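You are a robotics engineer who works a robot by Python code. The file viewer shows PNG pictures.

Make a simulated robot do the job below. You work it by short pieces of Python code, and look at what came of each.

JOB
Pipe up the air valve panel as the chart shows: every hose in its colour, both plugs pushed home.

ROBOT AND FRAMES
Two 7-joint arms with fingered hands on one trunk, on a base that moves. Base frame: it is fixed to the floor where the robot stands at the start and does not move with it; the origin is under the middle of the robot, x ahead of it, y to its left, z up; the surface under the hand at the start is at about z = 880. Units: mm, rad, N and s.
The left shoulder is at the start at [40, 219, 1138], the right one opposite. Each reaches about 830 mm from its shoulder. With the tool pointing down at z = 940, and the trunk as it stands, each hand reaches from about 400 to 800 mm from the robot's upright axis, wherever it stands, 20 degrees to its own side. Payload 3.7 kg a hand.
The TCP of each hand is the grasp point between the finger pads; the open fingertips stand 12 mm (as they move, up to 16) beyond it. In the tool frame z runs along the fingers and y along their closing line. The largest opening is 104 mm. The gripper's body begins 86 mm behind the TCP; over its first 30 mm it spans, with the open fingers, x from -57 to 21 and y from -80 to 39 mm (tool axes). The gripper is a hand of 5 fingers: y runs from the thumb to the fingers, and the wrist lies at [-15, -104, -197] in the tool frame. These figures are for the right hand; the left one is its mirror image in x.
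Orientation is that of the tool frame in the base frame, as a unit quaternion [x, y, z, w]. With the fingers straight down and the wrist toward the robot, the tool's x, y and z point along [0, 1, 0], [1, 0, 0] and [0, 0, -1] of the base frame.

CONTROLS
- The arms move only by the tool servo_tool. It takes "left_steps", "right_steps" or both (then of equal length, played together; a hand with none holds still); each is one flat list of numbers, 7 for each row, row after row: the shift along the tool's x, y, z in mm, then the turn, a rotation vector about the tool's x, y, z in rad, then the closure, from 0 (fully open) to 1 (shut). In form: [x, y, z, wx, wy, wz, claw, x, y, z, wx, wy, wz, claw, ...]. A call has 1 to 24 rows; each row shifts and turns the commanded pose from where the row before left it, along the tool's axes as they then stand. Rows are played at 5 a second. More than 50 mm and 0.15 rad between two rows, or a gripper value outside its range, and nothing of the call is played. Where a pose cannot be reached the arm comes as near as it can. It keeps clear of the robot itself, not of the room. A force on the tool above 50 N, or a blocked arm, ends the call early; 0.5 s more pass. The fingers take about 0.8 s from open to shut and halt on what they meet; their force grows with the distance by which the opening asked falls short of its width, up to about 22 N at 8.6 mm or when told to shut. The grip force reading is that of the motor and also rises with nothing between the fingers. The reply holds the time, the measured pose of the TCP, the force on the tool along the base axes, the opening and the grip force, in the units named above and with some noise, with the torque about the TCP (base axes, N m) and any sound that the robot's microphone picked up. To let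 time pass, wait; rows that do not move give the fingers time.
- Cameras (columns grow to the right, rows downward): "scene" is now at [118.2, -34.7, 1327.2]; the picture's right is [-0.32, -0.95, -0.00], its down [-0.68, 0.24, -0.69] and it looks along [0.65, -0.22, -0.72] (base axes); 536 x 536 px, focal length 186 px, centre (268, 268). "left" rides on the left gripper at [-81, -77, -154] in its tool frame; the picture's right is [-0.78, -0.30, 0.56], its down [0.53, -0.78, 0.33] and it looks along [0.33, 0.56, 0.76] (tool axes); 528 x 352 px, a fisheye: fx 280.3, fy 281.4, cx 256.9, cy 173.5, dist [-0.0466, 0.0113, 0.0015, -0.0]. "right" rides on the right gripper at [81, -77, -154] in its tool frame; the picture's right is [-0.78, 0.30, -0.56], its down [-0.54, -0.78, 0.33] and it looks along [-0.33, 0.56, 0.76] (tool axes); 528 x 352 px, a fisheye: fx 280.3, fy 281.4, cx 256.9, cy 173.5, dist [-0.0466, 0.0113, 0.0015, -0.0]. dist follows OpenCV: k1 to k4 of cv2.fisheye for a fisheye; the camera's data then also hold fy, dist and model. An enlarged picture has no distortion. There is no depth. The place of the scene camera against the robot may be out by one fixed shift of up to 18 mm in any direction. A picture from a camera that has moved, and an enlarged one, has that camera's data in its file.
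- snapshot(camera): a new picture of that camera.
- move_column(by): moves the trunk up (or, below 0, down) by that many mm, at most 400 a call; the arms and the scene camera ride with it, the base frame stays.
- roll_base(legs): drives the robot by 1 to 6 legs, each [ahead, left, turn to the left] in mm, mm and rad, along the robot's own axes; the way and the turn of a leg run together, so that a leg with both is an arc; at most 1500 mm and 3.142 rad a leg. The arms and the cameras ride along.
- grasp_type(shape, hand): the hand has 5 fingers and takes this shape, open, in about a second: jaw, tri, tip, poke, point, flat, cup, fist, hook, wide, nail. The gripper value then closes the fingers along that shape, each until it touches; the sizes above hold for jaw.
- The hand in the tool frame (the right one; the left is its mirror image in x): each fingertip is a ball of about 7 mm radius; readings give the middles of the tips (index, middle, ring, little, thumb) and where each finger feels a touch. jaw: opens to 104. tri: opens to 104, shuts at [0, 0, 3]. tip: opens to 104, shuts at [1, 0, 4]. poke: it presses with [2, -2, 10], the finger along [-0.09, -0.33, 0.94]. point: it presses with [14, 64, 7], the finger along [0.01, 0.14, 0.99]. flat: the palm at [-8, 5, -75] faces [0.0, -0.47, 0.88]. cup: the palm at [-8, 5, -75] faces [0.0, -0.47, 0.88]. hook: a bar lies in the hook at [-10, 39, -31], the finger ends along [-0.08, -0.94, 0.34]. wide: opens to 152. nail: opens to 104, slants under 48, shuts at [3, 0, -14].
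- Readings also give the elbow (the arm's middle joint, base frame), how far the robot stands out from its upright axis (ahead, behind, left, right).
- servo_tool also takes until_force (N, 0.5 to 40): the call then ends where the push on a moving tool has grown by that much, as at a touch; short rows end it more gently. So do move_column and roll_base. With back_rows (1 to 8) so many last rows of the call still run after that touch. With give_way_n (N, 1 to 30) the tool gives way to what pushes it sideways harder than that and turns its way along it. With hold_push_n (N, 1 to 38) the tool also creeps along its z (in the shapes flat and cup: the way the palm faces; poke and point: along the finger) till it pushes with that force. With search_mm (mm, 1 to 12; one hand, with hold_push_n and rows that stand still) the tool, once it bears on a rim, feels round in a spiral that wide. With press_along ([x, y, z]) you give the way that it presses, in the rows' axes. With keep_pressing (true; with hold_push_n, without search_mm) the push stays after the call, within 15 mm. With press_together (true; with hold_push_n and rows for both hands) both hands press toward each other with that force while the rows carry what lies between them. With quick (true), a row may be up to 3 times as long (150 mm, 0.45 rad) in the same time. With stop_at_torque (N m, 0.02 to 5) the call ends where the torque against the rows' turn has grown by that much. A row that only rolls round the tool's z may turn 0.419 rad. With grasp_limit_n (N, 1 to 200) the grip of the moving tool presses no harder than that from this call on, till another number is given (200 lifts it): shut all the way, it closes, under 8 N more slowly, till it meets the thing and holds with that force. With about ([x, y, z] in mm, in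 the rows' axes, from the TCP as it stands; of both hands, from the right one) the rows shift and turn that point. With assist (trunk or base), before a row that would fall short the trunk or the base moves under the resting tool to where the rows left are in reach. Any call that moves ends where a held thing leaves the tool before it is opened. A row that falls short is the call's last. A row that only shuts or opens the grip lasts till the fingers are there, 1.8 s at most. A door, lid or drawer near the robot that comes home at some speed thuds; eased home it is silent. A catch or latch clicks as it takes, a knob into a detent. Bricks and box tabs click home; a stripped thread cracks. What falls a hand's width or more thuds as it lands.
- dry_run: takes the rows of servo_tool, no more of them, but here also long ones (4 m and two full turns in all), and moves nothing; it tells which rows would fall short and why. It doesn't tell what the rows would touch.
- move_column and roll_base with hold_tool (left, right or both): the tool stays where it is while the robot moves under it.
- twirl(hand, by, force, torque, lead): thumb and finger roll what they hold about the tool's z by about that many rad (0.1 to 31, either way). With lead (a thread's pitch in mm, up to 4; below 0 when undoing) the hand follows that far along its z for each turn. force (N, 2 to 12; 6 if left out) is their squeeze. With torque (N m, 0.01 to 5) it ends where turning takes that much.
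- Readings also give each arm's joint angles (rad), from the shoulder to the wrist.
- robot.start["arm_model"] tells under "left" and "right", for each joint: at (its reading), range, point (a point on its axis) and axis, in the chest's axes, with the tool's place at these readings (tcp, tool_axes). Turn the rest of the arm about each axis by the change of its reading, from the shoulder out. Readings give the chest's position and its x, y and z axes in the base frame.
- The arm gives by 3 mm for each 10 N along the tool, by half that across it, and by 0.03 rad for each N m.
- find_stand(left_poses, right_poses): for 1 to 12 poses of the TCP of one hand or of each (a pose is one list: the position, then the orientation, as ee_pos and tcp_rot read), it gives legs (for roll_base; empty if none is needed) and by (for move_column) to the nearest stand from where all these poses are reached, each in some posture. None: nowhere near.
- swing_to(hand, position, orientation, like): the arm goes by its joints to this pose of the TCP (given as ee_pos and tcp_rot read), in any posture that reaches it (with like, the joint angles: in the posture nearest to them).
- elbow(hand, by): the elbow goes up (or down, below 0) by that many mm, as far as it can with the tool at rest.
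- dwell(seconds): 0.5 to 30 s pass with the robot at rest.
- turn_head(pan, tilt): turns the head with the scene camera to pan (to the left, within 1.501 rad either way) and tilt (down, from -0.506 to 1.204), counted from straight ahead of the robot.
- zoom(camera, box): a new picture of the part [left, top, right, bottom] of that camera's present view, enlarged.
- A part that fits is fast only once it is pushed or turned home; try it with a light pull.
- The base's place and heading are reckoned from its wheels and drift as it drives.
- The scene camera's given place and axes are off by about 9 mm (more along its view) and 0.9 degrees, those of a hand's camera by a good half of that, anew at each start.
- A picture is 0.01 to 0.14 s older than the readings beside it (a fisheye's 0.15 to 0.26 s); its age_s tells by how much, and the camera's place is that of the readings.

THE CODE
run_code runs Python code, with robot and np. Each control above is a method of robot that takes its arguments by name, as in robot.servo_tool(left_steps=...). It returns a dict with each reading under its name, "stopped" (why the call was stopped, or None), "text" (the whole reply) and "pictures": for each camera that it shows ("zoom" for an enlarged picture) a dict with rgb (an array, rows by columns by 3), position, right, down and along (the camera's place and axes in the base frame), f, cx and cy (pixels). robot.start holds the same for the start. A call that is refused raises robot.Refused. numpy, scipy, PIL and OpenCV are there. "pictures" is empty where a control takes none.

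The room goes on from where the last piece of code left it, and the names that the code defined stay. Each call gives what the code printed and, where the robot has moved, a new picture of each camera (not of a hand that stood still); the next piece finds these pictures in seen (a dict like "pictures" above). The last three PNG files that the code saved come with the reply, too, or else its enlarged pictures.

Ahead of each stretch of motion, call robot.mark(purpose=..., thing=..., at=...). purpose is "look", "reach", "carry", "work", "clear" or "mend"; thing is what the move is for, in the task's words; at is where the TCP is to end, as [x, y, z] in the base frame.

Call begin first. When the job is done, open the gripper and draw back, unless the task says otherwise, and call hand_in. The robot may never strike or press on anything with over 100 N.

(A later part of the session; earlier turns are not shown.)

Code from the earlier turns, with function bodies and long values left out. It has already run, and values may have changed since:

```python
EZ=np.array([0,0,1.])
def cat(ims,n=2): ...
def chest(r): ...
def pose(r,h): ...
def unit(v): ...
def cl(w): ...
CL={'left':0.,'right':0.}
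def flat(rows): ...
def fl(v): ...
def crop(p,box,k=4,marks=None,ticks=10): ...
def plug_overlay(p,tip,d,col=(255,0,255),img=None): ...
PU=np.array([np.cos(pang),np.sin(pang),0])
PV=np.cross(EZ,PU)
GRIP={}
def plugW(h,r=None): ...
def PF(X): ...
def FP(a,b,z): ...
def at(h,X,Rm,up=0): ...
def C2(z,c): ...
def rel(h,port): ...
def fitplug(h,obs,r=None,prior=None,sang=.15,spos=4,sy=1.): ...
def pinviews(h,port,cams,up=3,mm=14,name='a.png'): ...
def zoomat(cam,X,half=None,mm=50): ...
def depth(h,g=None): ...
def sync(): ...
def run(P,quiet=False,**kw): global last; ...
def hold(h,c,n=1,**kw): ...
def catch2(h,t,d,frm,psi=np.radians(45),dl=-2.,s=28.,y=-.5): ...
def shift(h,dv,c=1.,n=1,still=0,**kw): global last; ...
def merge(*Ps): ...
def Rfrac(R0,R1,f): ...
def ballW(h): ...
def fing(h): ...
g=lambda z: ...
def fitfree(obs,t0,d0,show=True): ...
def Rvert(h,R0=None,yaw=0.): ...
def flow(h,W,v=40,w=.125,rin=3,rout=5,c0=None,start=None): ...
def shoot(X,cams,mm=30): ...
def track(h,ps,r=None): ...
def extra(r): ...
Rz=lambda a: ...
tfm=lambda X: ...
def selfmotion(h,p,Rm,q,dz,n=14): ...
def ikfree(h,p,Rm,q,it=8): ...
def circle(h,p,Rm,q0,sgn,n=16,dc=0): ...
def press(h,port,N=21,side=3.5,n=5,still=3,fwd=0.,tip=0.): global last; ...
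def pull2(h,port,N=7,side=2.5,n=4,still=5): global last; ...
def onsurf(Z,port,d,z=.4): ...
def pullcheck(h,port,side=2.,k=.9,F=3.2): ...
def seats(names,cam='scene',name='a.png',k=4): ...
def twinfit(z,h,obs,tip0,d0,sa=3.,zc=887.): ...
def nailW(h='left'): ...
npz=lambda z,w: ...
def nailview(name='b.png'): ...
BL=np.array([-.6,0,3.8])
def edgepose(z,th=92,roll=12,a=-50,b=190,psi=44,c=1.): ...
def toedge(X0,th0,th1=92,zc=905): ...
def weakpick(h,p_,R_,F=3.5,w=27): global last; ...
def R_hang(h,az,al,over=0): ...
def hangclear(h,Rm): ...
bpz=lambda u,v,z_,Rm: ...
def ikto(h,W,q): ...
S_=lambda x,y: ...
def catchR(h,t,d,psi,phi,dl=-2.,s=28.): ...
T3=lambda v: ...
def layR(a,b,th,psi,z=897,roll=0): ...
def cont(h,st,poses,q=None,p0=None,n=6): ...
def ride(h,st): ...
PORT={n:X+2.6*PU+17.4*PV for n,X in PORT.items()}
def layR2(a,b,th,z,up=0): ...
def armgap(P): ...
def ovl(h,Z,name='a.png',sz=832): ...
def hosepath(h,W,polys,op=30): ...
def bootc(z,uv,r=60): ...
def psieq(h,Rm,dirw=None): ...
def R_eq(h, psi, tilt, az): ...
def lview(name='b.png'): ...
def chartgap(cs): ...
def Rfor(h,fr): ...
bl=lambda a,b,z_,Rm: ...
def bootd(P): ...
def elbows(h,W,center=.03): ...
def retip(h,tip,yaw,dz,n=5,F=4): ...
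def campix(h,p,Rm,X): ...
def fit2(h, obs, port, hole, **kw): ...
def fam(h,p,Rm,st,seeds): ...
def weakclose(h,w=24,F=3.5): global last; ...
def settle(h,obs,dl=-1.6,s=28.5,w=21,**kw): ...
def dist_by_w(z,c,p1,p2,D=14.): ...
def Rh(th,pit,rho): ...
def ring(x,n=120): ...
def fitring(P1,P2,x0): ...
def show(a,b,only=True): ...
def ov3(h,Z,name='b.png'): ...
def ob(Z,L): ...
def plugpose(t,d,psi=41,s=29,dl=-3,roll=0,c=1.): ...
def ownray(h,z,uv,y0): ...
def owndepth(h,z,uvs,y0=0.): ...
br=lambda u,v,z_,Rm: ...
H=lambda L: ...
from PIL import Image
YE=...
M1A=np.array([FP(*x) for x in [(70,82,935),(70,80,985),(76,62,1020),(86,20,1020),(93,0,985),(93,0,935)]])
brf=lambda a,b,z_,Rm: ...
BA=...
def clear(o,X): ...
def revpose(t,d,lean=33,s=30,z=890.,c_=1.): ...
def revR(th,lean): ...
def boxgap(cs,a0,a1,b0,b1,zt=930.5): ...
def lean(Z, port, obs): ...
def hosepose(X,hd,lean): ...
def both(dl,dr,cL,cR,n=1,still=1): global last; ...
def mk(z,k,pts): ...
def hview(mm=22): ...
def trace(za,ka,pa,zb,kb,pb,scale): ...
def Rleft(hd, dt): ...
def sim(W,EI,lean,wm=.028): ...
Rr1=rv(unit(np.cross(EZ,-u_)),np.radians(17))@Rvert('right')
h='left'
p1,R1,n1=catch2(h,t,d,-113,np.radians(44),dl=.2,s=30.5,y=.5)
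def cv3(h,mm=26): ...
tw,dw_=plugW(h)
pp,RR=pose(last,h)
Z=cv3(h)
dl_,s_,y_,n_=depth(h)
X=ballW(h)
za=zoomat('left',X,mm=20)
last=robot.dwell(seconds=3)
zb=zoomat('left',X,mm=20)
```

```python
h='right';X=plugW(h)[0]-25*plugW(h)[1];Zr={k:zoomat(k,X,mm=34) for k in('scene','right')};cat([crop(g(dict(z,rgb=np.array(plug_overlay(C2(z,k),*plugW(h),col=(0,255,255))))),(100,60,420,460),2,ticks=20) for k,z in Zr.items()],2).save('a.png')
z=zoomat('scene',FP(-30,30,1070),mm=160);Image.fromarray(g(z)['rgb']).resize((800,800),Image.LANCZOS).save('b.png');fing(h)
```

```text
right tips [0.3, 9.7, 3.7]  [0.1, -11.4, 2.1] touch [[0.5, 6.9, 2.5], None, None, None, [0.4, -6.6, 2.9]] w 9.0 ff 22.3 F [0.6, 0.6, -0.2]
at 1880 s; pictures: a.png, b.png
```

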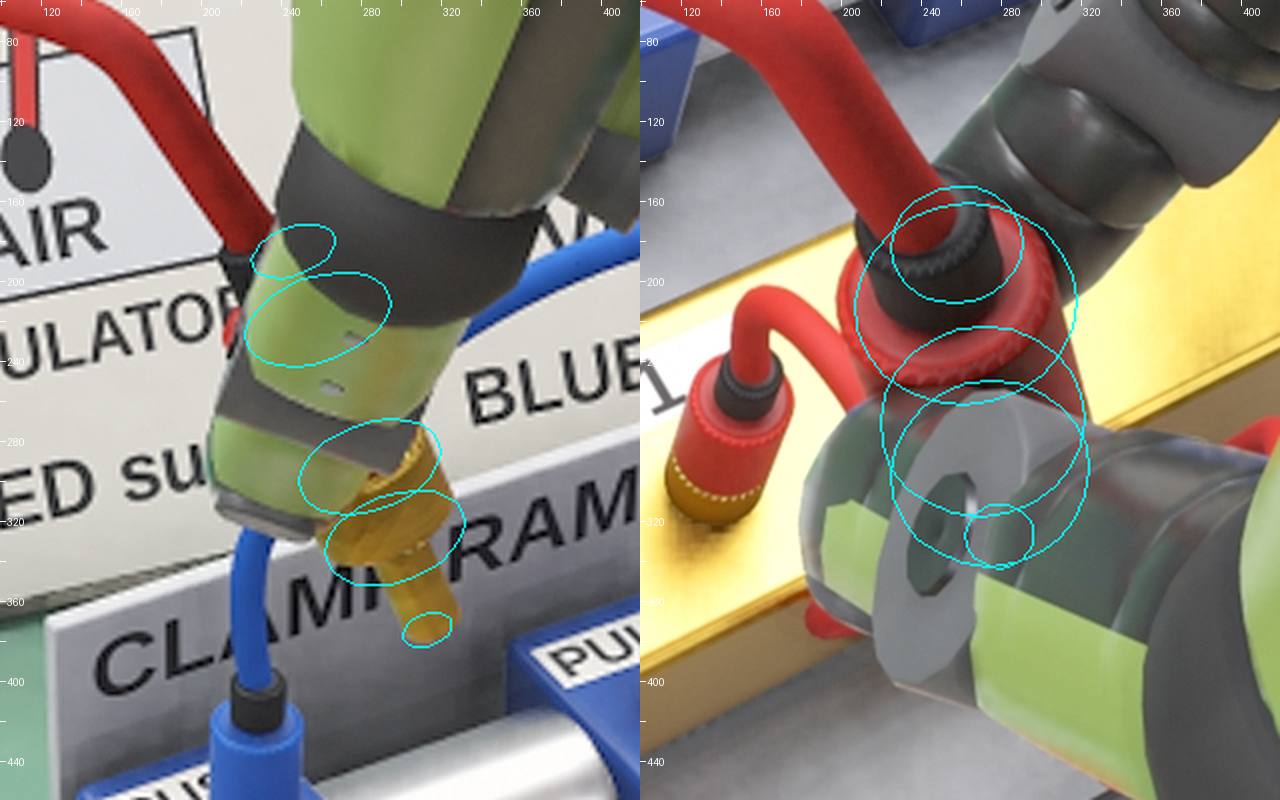

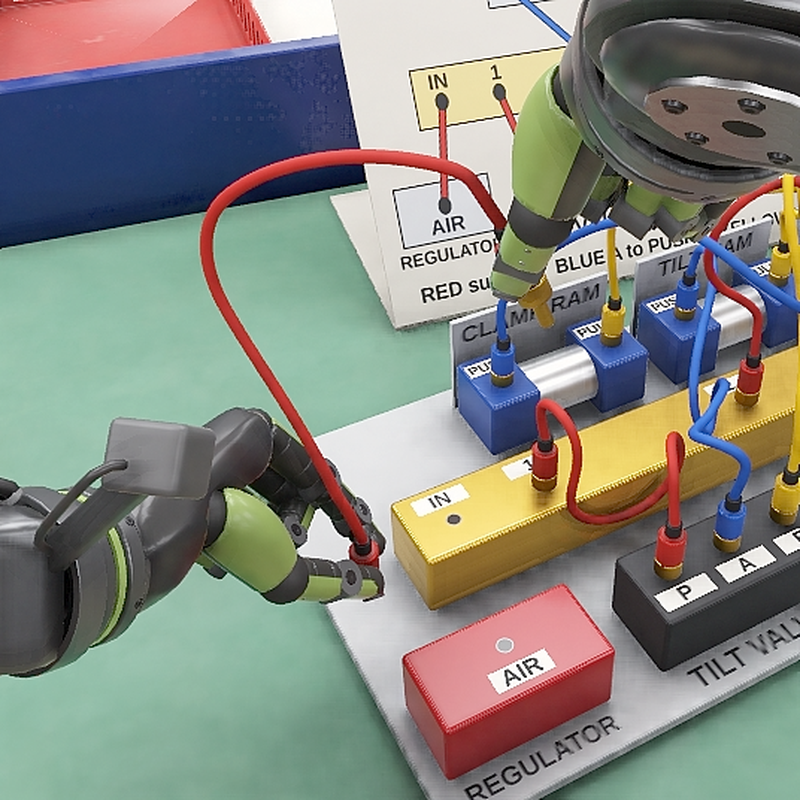

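```python
fitplug('right',[(Zr['right'],'right',47,(239,170)),(Zr['right'],'right',40,(251,205)),(Zr['scene'],'scene',47,(226,182)),(Zr['scene'],'scene',0,(316,372))],spos=3,sy=1,sang=.2);depth('right')
h='left';c,Cm=chest(last);Zh={k:zoomat(k,PORT['IN']+12*EZ,mm=24) for k in('scene','right')};cat([crop(g(z),(160,160,380,400),4,ticks=10) for z in Zh.values()],2).save('b.png')
pp,RR=pose(last,h);RLf=Rfor(h,-88);t0=plugW(h)[0]
W=flow(h,[at(h,t0+24*EZ+2*PU,Rfrac(RR,RLf,.2)),at(h,PORT['IN']-22*PU-6*PV,Rfrac(RR,RLf,.75),24),at(h,PORT['IN'],RLf,7)],v=12,w=.06,rin=2,rout=4);track(h,W);elbows(h,W,0.);print(len(W),min(armgap({h:W})));hosepath(h,W+[at(h,PORT['IN'],RLf,-14)],[M1A],op=14)
print([PF(x[0]+x[1]@GRIP[h][0]).round().tolist() for x in W[::2]])
```

```text
right tip [-20.8   0.2  28.2] centre [-0.1 -1.1  6.6] y0 -0.4 psi 43.6 side 2.4 res/sigma [-0.7  0.1 -1.  -0.7  1.1  0.1  0.1 -0.1]
   right depth offset 1.4 (+ is outward), grip 32.4 from tip, y -1.2
  track left end [ 1.23  0.87 -1.45  2.17  0.41 -1.34  2.4 ] min margin 0.17 maxerr 0.0 elbow over table z 1112
[[  -7    6   48   84]
 [  88   98  120  131]
 [1149 1154 1148 1139]]
12 5
[[ 98  98  96  93  86  77  68  60  53  47  44  43  43]
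 [967 978 986 988 988 989 989 987 981 975 972 970 949]]
[[-44.0, 61.0, 929.0], [-42.0, 62.0, 949.0], [-31.0, 66.0, 953.0], [-12.0, 74.0, 954.0], [5.0, 80.0, 948.0], [14.0, 82.0, 939.0]]
at 1880 s; pictures: b.png
```

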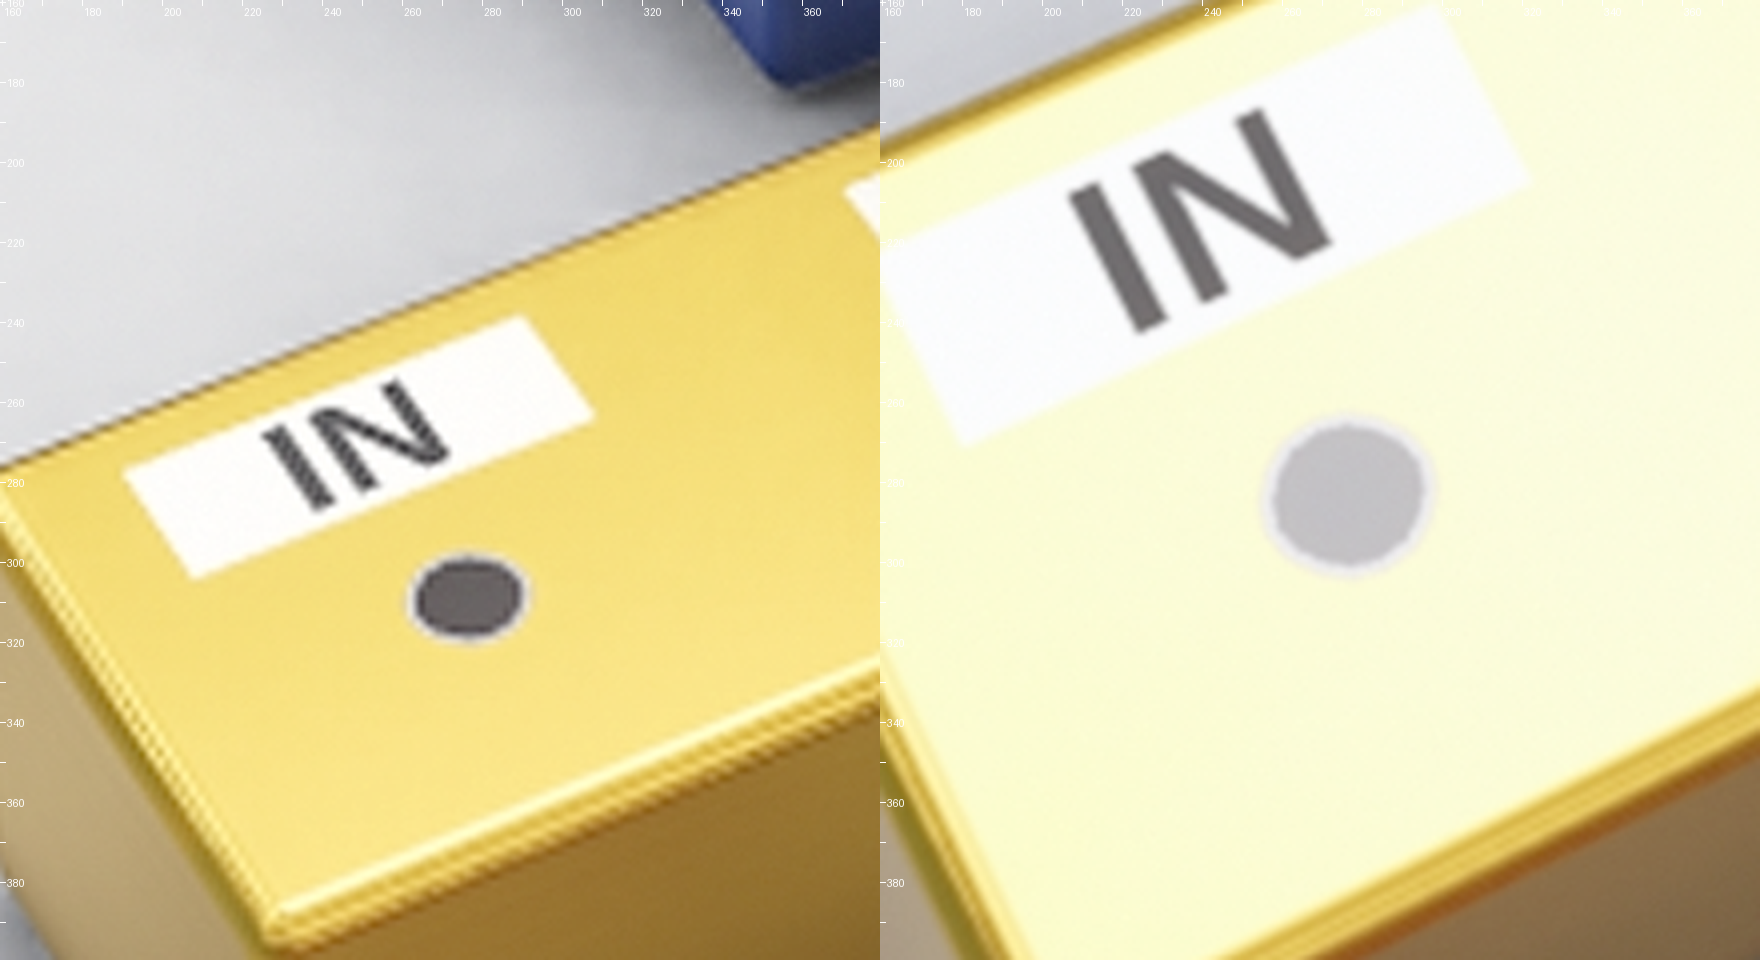

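```python
Rr0=pose(last,'right')[1];RRf=Rfor('right',52)
WR=flow('right',[at('right',FP(65,-10,1090),Rfrac(Rr0,RRf,.45)),at('right',FP(100,-28,1050),RRf)],v=13,w=.06,rin=2,rout=4)
WL=flow(h,[at(h,t0+24*EZ+2*PU,Rfrac(RR,RLf,.2)),at(h,PORT['IN']-20*PU-3*PV,RLf,20)],v=8,w=.06,rin=2,rout=4)
P=merge({'left':WL},{'right':WR});print(len(WL),len(WR),armgap(P));track('left',P['left']);track('right',P['right']);hosepath('right',P['right'][::2],[M1A,BA,YE],op=14)
P2_={'left':[at(h,PORT['IN'],RLf,0)],'right':[WR[-1]]};print(armgap(P2_),PF(WR[-1][0]+RRf@[81,-77,-154]))
```

```text
13 12 [97, 101, 108, 116, 124, 129, 133, 137, 139, 141, 141, 142, 142]
  track left end [ 1.24  0.94 -1.43  2.24  0.44 -1.35  2.39] min margin 0.17 maxerr 0.0 elbow over table z 1119
  track right end [ 1.29  0.7  -1.09  1.99  1.11 -1.07  1.49] min margin 0.34 maxerr 0.0 elbow over table z 9999
[[ 119  109   97   87   75   68   65]
 [ 146  132  115  100   82   70   66]
 [ 147  131  114  100   86   77   74]
 [1161 1148 1129 1110 1090 1076 1072]]
[117] [  98.8 -114.2 1255.2]
at 1880 s; pictures: none, as the robot has not moved
```

```python
robot.mark(purpose='carry',thing='red plug for manifold IN',at=fl(at(h,PORT['IN'],RLf,4)[0]))
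run(P);fing('left');fing('right');rel(h,'IN')
Zh={k:zoomat(k,PORT['IN']+18*EZ-8*PU,mm=34) for k in('scene','right')};X=plugW(h)[0]-25*plugW(h)[1];Zh['left']=zoomat('left',X,mm=34);ov3(h,Zh,'b.png')
z=zoomat('scene',FP(30,30,1070),mm=170);Image.fromarray(g(z)['rgb']).resize((800,800),Image.LANCZOS).save('a.png')
```

```text
left err [ 2.1 -0.7 -0.2] rot 0.006
   right err [ 1.4 -0.8 -0.1] rot 0.006
  left tips [-0.8, 9.3, 4.1]  [-1.2, -12.2, 1.6] touch [[-0.1, 6.9, 2.6], None, None, None, [-0.1, -6.2, 2.2]] w 6.8 ff 22.8 F [0.2, -1.0, -0.1]
  right tips [0.3, 9.7, 3.7]  [0.1, -11.4, 2.1] touch [[2.0, 7.0, 2.7], None, None, None, [-0.1, -7.6, 3.5]] w 9.0 ff 21.9 F [0.5, -0.1, 0.7]
   left IN pin [-17.8  -3.6  19.8] tilt 0.2 0.1 F [ 0.3 -1.  -0.1]
at 1883 s; pictures: scene, right, left, b.png, a.png
```

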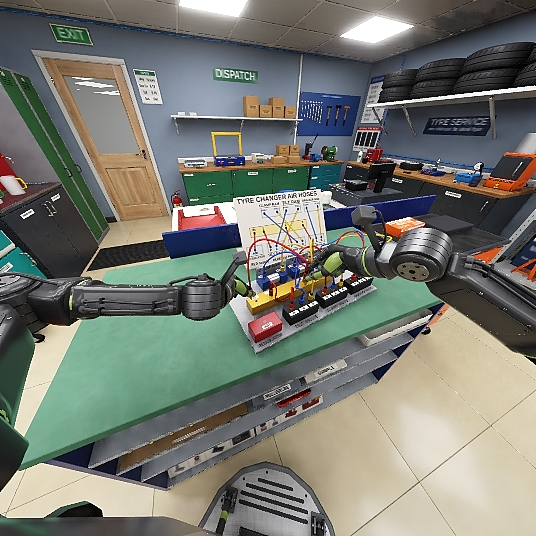

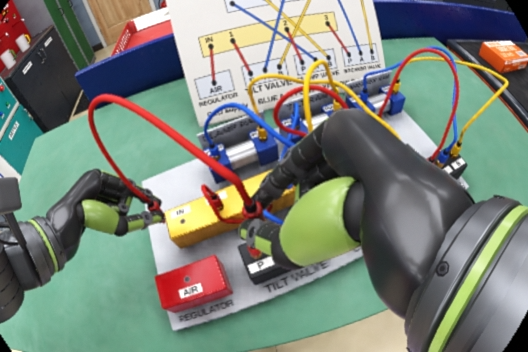

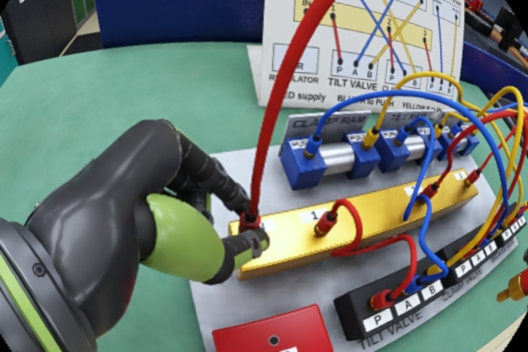

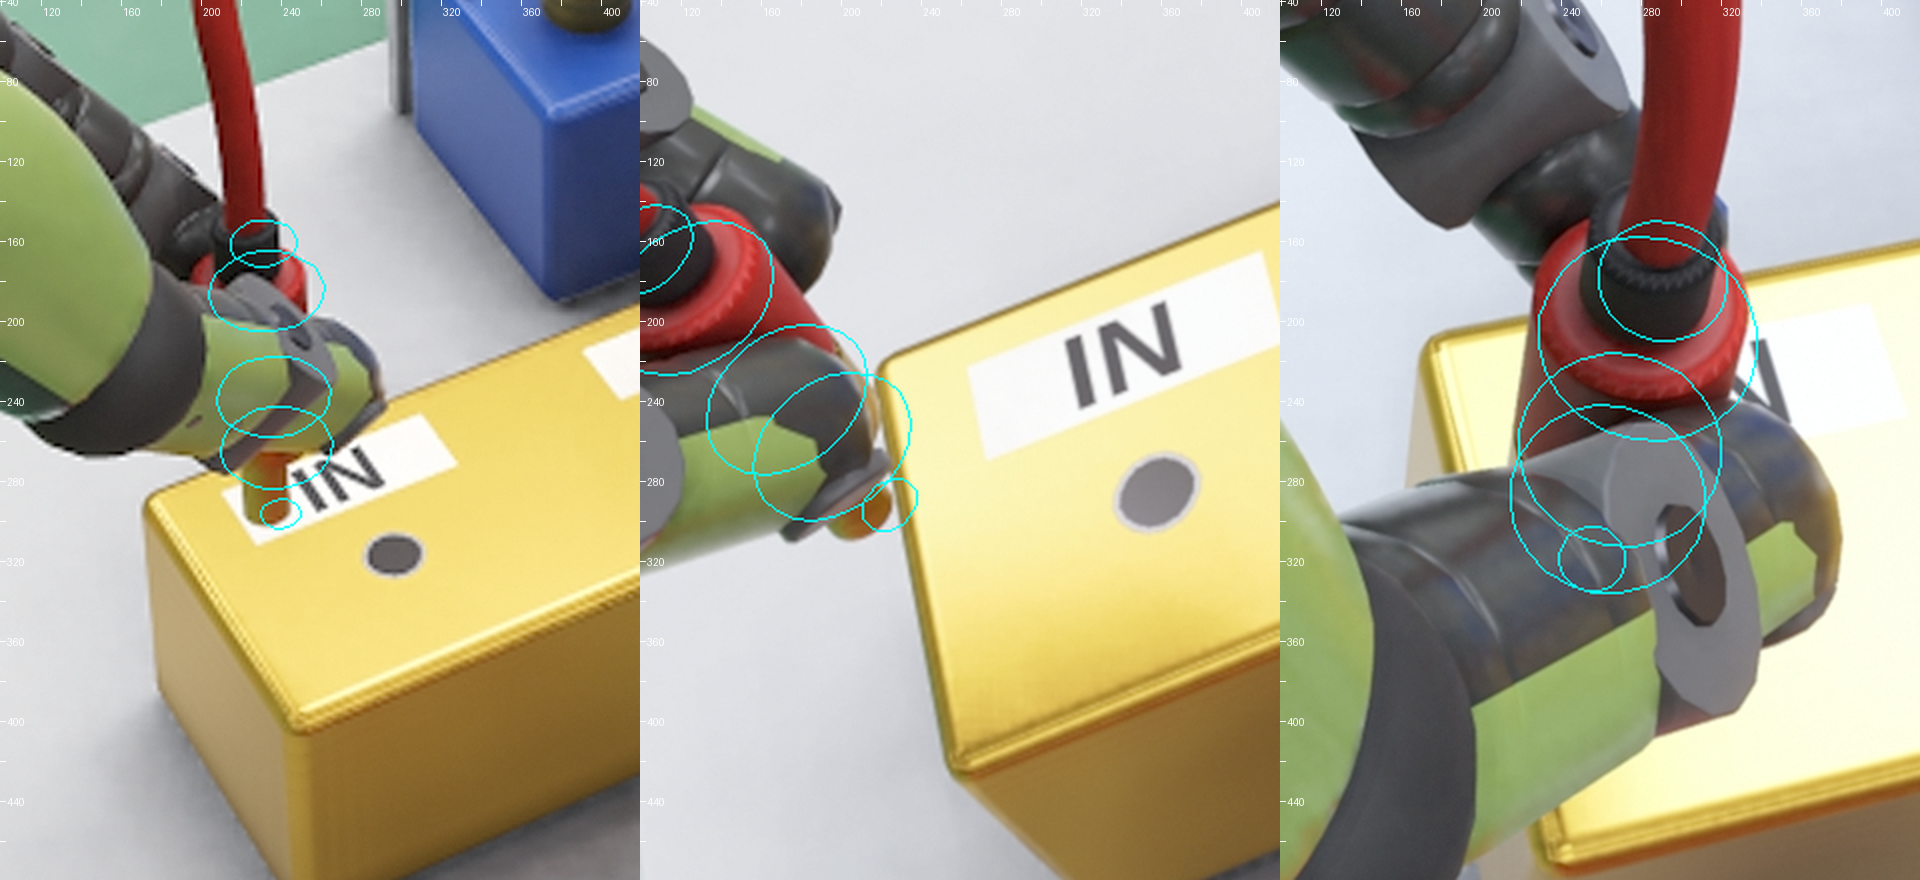

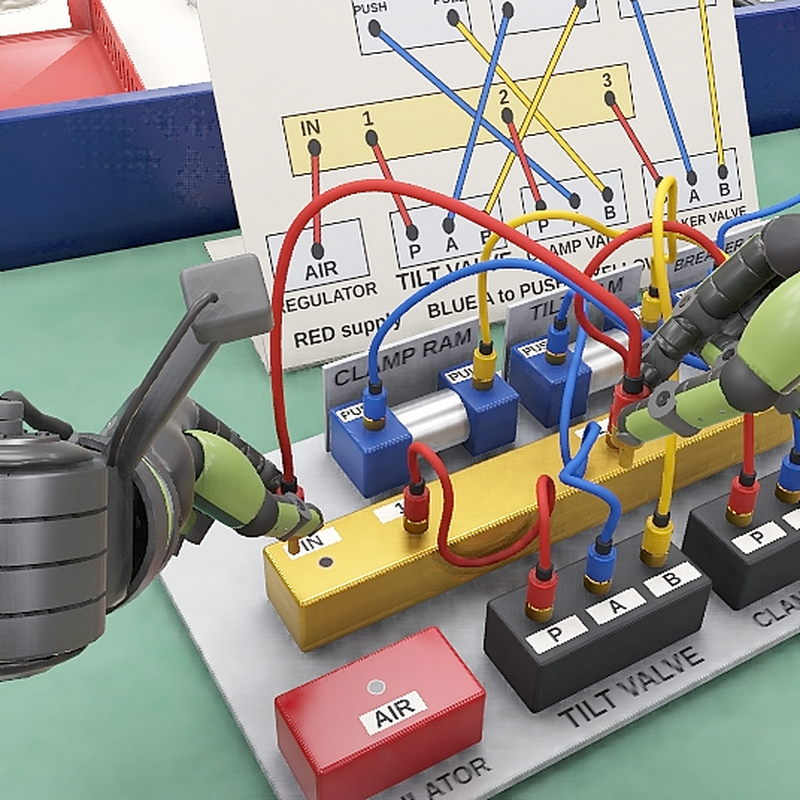

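```python
fit2(h,[(Zh['scene'],'scene',0,(232.5,294)),(Zh['scene'],'scene',47,(222,154)),(Zh['right'],'right',0,(210,294)),(Zh['right'],'right',40,(120,178)),(Zh['left'],'left',47,(286,158)),(Zh['left'],'left',40,(279,190))],'IN',{'scene':(296.5,317),'right':(358,286)},sy=1.5,spos=3,sang=.15)
owndepth(h,Zh['left'],[(286,158),(279,190)],y0=-1.)
R2=Rvert(h);W=flow(h,[at(h,PORT['IN']-5*PU,R2,10),at(h,PORT['IN'],R2,3.3)],v=7,w=.05,rin=1,rout=3);track(h,W)
run({h:W});rel(h,'IN');fing(h);Zp=pinviews('left','IN',('scene','right'),up=3)
```

```text
left tip [20.8 -1.4 20.9] centre [-0.2 -1.4 -0.5] y0 -0.5 psi 44.5 side -0.1 res/sigma [-0.6  1.   1.3 -0.5  0.8 -0.6 -1.9 -0.7  0.1  0.5  0.1  0.1]
   left depth offset -3.2 (+ is outward), grip 27.2 from tip, y -1.4
   left IN pin [-19.6  -4.   22. ] tilt -1.6 -2.0 F [ 0.3 -1.  -0.1]
[-3.4, -3.2] [array([-12.5,  -1. , -13.2]), array([-6.9, -1. , -7.2])]
  track left end [ 1.25  0.88 -1.53  2.18  0.33 -1.32  2.48] min margin 0.28 maxerr 0.0 elbow over table z 1114
   left err [-3.1  0.1 -0.5] rot 0.003
   left IN pin [-3.1  0.   2.8] tilt -0.1 -0.1 F [ 0.3 -0.6 -0.3]
  left tips [-0.8, 9.3, 4.1]  [0.2, -11.8, 2.0] touch [[-0.9, 4.6, 3.7], None, None, None, [0.0, -7.8, 2.1]] w 6.7 ff 21.8 F [0.3, -0.6, -0.3]
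at 1890 s; pictures: scene, left, a.png
```

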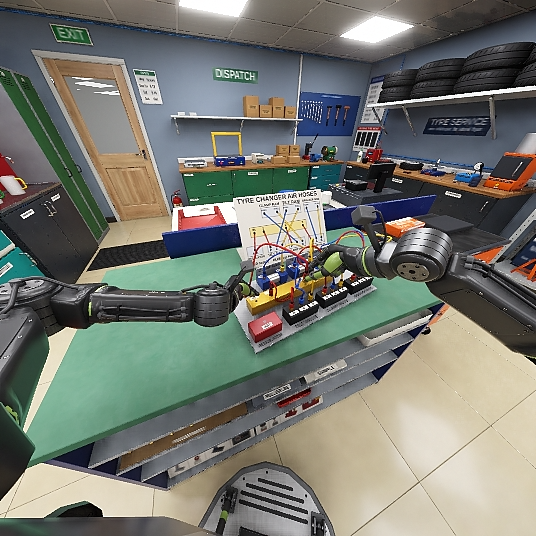

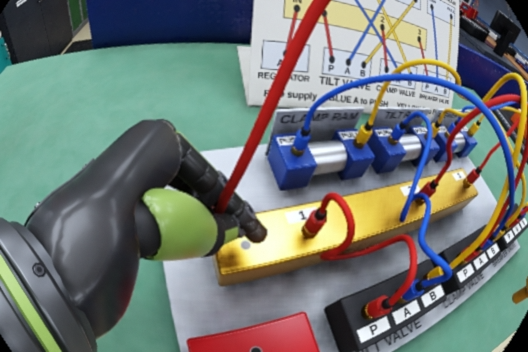

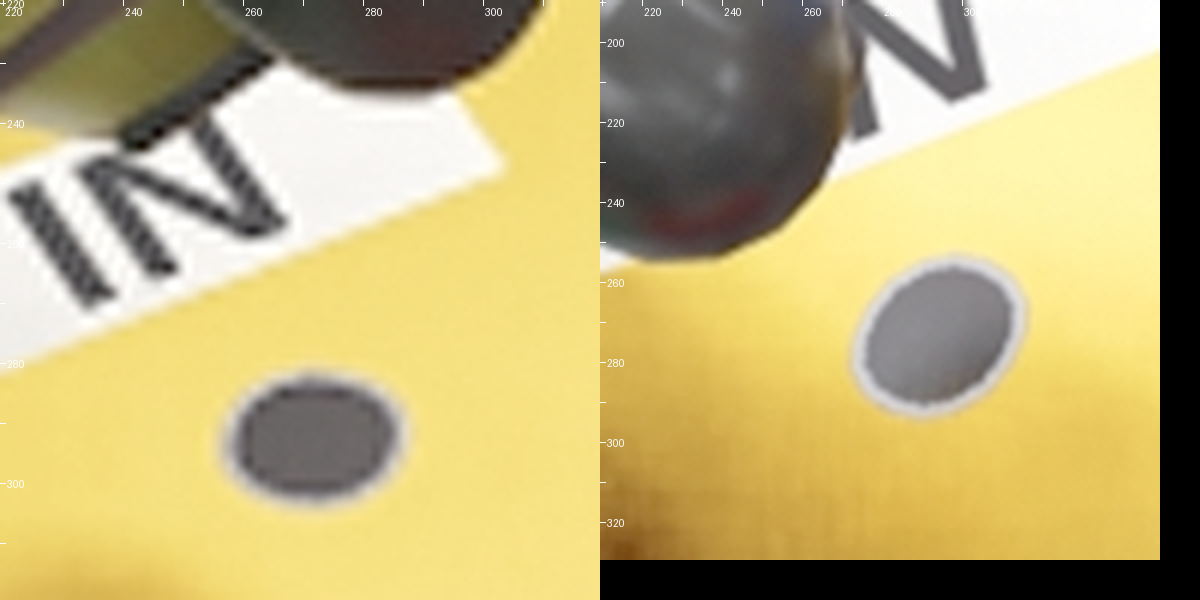

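```python
last=robot.dwell(seconds=.5);sync();fing(h);X=ballW(h)-20*PU+5*EZ
Z={k:zoomat(k,X,mm=55) for k in('scene','right','left')};cat([crop(g(z),(100,60,420,460),2,ticks=20) for z in Z.values()],3).save('a.png');print(np.round(last['left_fingertips']))
```

```text
left tips [-4.4, -9.3, -0.9]  [7.7, 4.4, 0.7] touch None w 0.0 ff 22.0 F [0.0, -0.4, -0.5]
[[ -4.  -9.  -1.]
 [  9.  -0. -55.]
 [ 25.  -4. -66.]
 [ 37.  -5. -71.]
 [  8.   4.   1.]]
at 1898 s; pictures: scene, a.png
```

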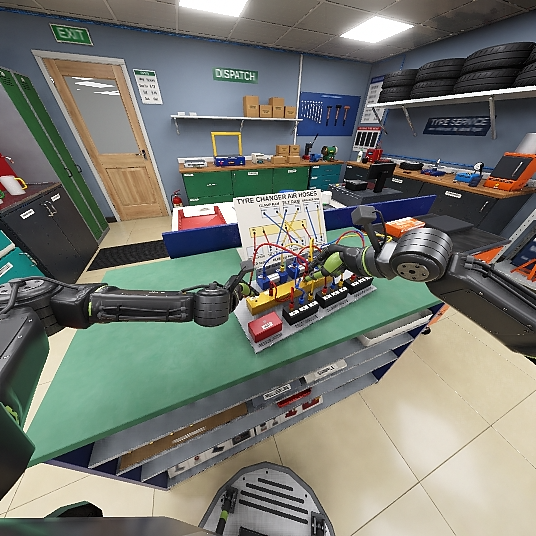

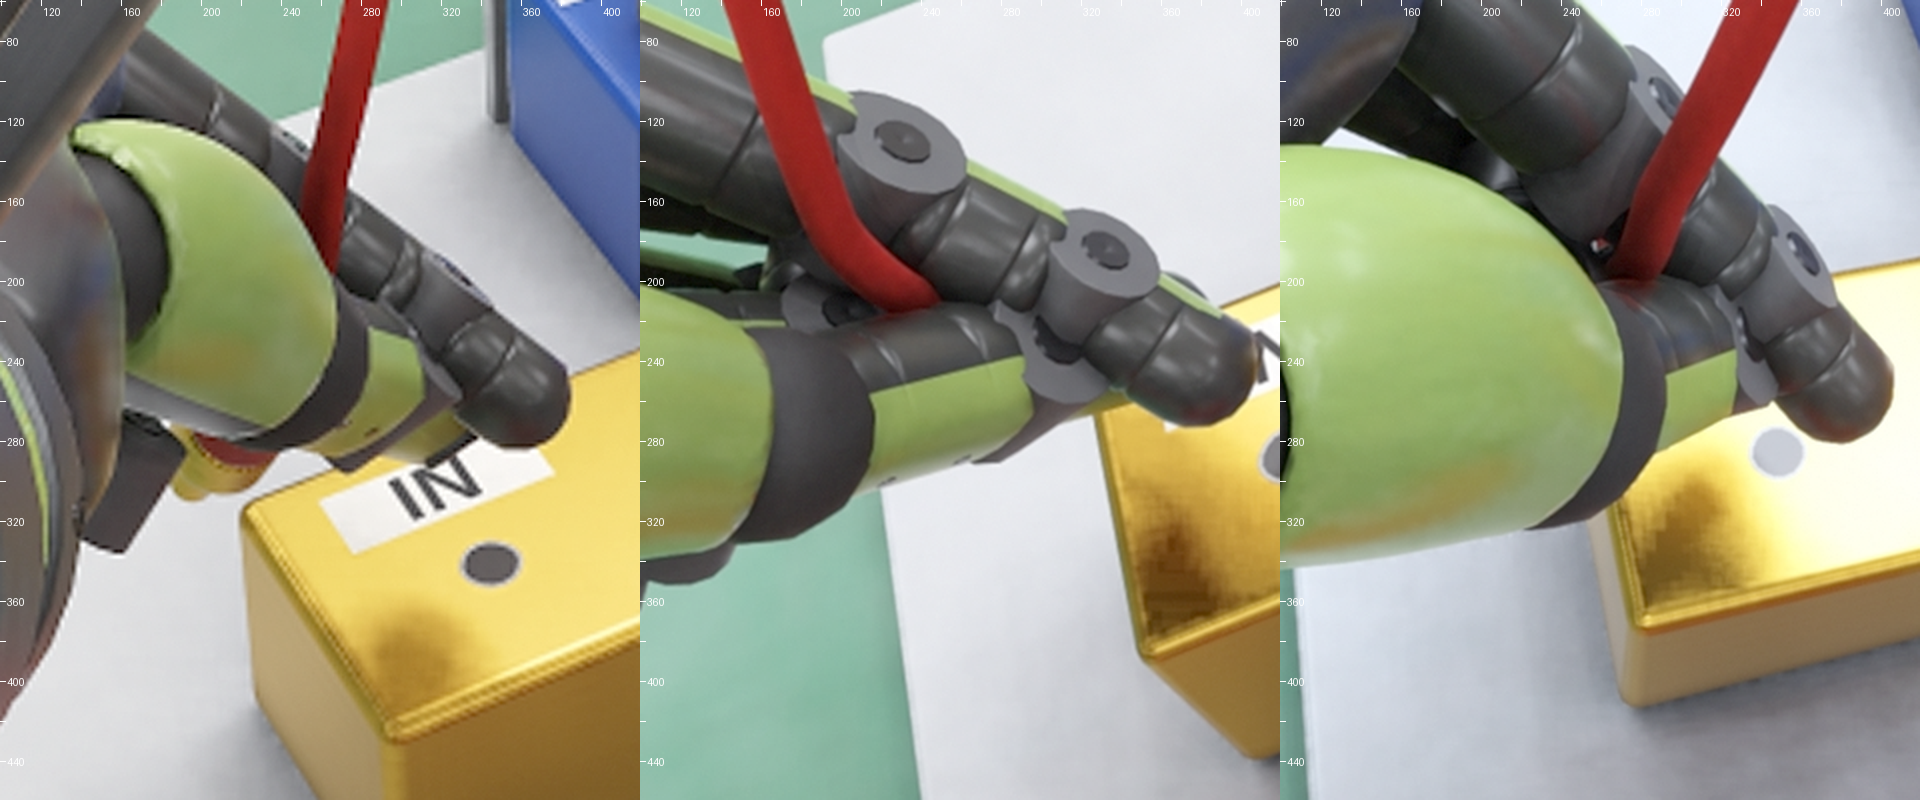

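```python
c,Cm=chest(last);Rr0=pose(last,'right')[1];RR=pose(last,'left')[1]
WR=flow('right',[at('right',FP(70,-10,1105),Rfrac(Rr0,Rr1,.5)),at('right',FP(24,10,1135),Rr1)],v=13,w=.06,rin=2,rout=4)
WL=flow('left',[(FP(-4,72,983)-Rfrac(RR,R1,.6)@BL,Rfrac(RR,R1,.6),1.),(FP(-18,58,990)-R1@BL,R1,1.)],v=8,w=.07,rin=1,rout=4);WL=WL+[WL[-1]]*max(0,len(WR)-len(WL))
P=merge({'left':WL},{'right':WR});print(len(WL),len(WR),armgap(P));track('left',P['left']);track('right',P['right'])
if min(armgap(P))>30:
    robot.mark(purpose='mend',thing='red plug for manifold IN: hang it free for a new grip',at=fl(WL[-1][0]))
    run(P);fing('left');fing('right')
    z=zoomat('scene',FP(-20,40,1060),mm=150);z3=zoomat('right',FP(-30,50,1010),mm=110);cat([Image.fromarray(g(x)['rgb']).resize((800,800),Image.LANCZOS) for x in(z,z3)],2).save('b.png')
```

```text
14 14 [124, 125, 125, 124, 123, 121, 118, 112, 105, 95, 85, 78, 74, 72]
  track left end [ 1.27  1.16 -1.48  2.28  0.48 -0.86  2.01] min margin 0.23 maxerr 0.0 elbow over table z 1127
  track right end [ 1.76  0.2  -1.26  1.81  1.03 -1.64  1.82] min margin 0.36 maxerr 0.0 elbow over table z 9999
   left err [1.5 1.2 0.7] rot 0.008
   right err [-1.9  0.4  1.1] rot 0.006
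  left tips [-4.4, -9.3, -0.9]  [6.5, 4.4, 0.9] touch None w 0.0 ff 21.8 F [0.1, 0.1, -0.2]
  right tips [0.3, 9.7, 3.7]  [0.1, -11.4, 2.1] touch [[1.1, 6.9, 3.7], None, None, None, [-0.4, -7.0, 3.2]] w 9.0 ff 22.4 F [0.5, -0.3, -0.6]
at 1903 s; pictures: scene, right, left, b.png
```

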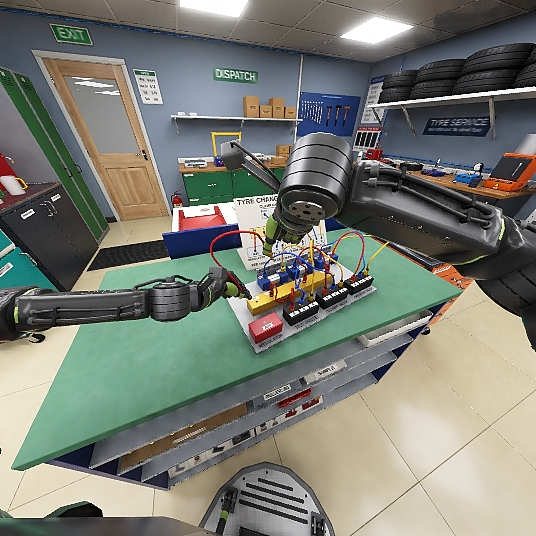

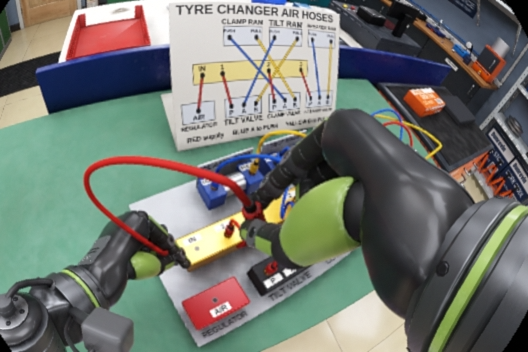

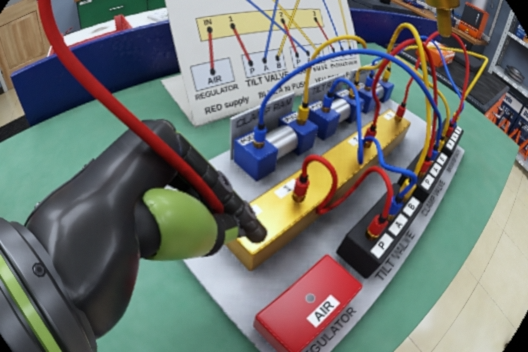

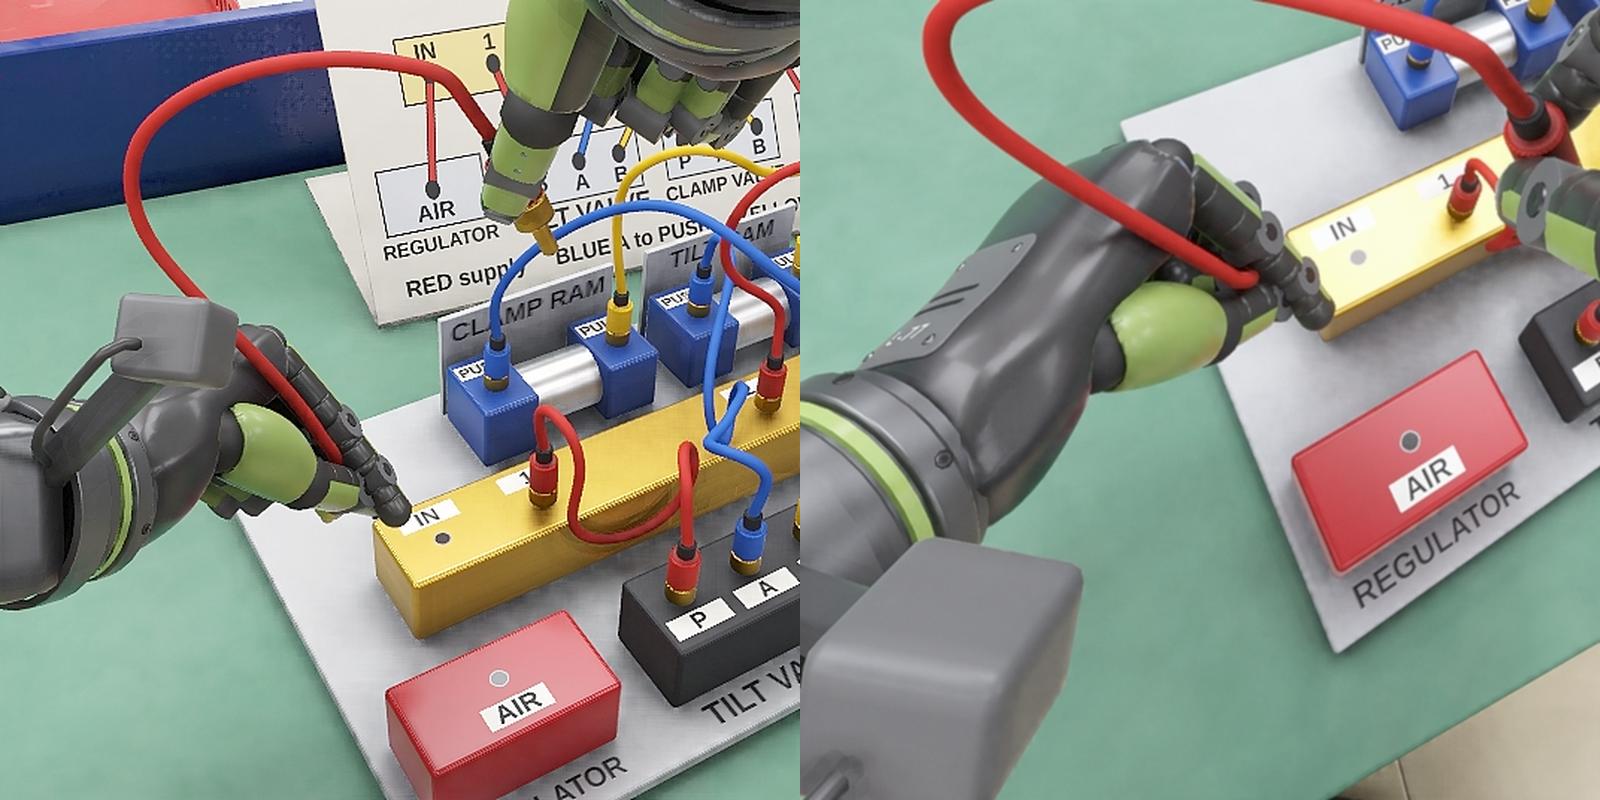

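```python
h='left';pp,RR=pose(last,h);n0=unit(RR[:,2]*[1,1,0])
last=robot.servo_tool(left_steps=flat([[0,0,0,0,0,0,cl(w)] for w in(8,20,30)]));CL[h]=cl(30);print(extra(last));sync()
W=flow(h,[(pp-32*n0-4*EZ+3*RR[:,1],RR,cl(30))],v=8,rin=1,rout=3);track(h,W);run({h:W});last=robot.dwell(seconds=5);sync();fing(h);fing('right')
X0=FP(-42,62,985);Z=shoot(X0,('scene','right','left'),50);cat([crop(g(z),(100,60,420,460),2,ticks=20) for z in Z.values()],3).save('a.png')
```

```text
[]
  track left end [ 1.34  1.26 -1.6   2.29  0.45 -0.75  2.03] min margin 0.22 maxerr 0.0 elbow over table z 1158
   left err [ 0.1 -0.6  0.7] rot 0.002
  left tips [-0.2, 22.0, 3.7]  [-0.2, -22.7, 3.6] touch None w 28.0 ff 0.0 F [0.1, 0.0, 0.1]
  right tips [0.3, 9.7, 3.7]  [0.1, -11.4, 2.1] touch [[0.9, 7.7, 3.1], None, None, None, [0.4, -7.8, 3.8]] w 9.0 ff 22.3 F [-0.1, 0.2, -0.3]
at 1914 s; pictures: scene, left, a.png
```

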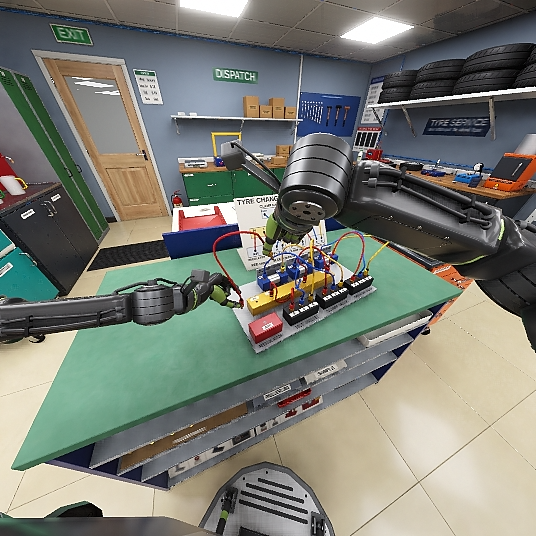

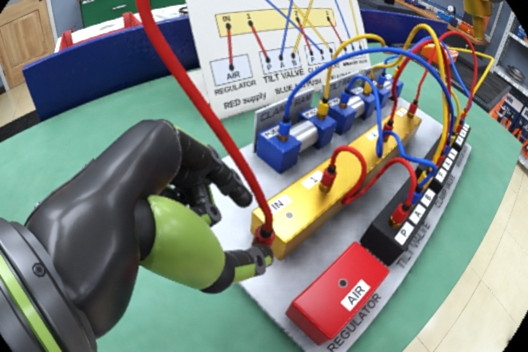

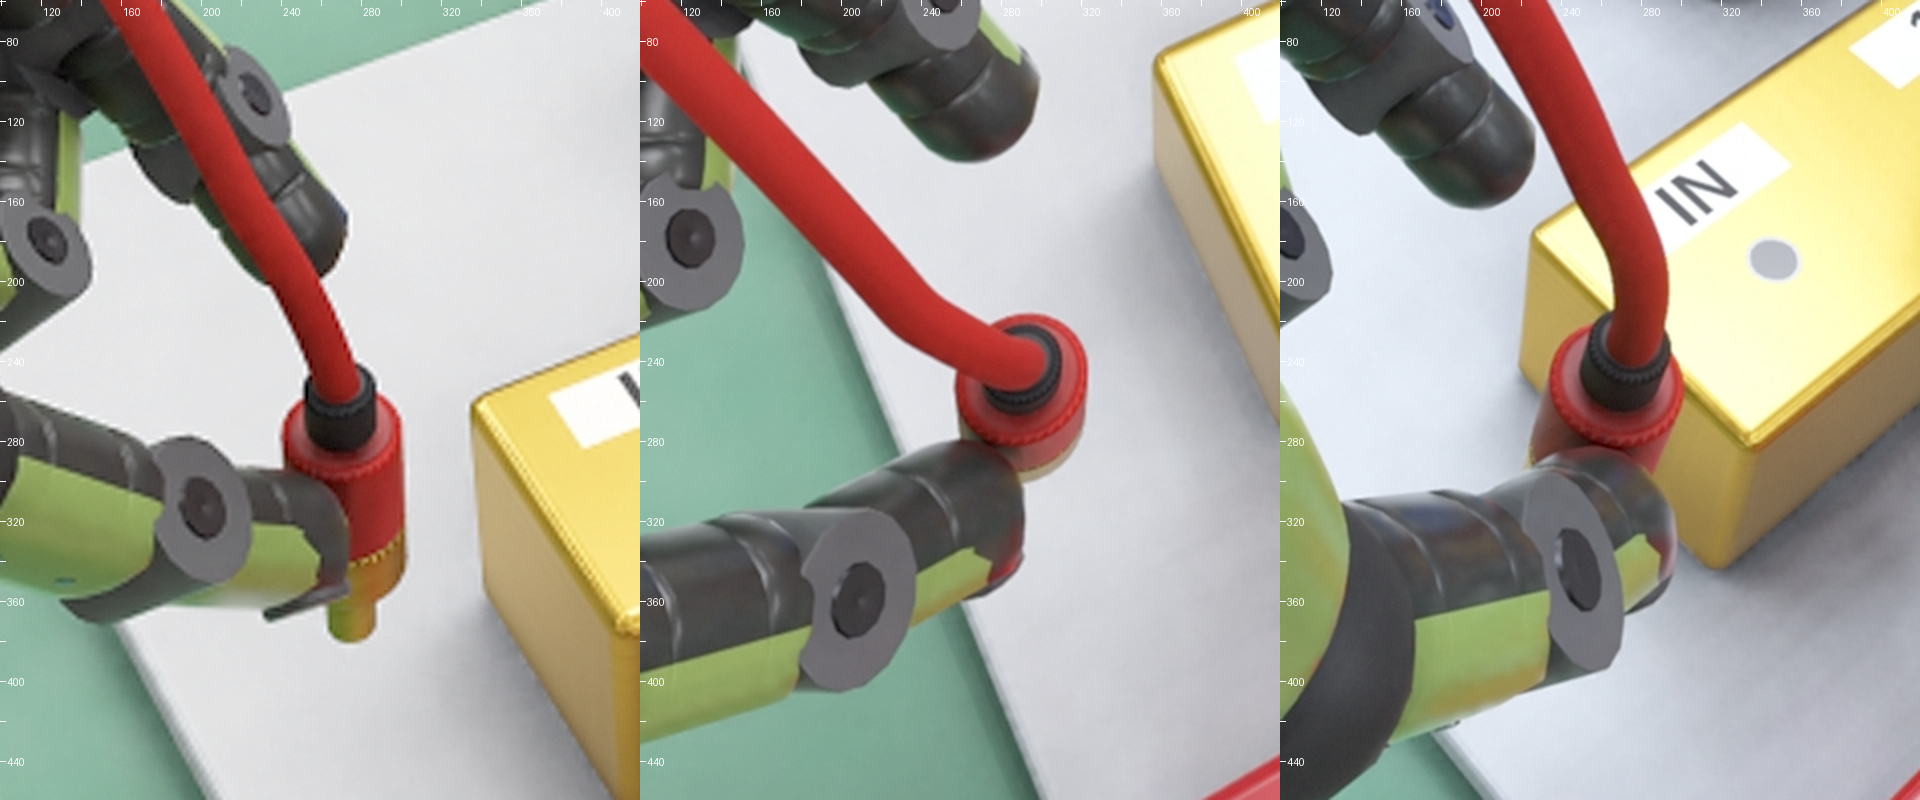

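```python
t,d=fitfree([(Z['scene'],'scene',0,(275.5,371),.4),(Z['scene'],'scene',47,(270,254),.4),(Z['right'],'right',47,(290.5,241),.4),(Z['right'],'right',40,(291,249),.4),(Z['left'],'left',47,(274,233),.6),(Z['left'],'left',40,(267,251),.6)],X0-25*EZ,-EZ)
p1,R1,n1=catch2(h,t,d,-113,np.radians(44),dl=0.,s=31.5,y=0.);print(PF(p1)-PF(pose(last,h)[0]))
W=flow(h,[(p1,R1,cl(22))],v=6,w=.07,rin=1,rout=2);track(h,W)
robot.mark(purpose='mend',thing='hanging plug of the red hose, for manifold IN',at=fl(p1))
run({h:W+[W[-1]]*3});p,Rm=pose(last,h);GRIP[h]=(Rm.T@(t-p),Rm.T@d);depth(h);Z=cv3(h)
```

```text
tip [-44.1  64.8 948.6] dir [ 0.   0.1 -1. ] res [ 0.   0.1  0.3 -0.3  0.4  1.1  0.1 -0.1 -1.  -0.1 -0.7 -1. ]
[ 1.9 -9.3 -7.7]
  track left end [ 1.33  1.24 -1.62  2.31  0.4  -0.79  2.07] min margin 0.20 maxerr 0.0 elbow over table z 1155
   left err [-1.3  0.2 -0.4] rot 0.003
   left depth offset 1.3 (+ is outward), grip 31.0 from tip, y 0.4
  left tips [0.1, 19.4, 4.5]  [-0.6, -20.5, 3.0] touch None w 23.4 ff 0.0 F [-0.3, 0.2, 0.5]
at 1918 s; pictures: scene, left, a.png
```

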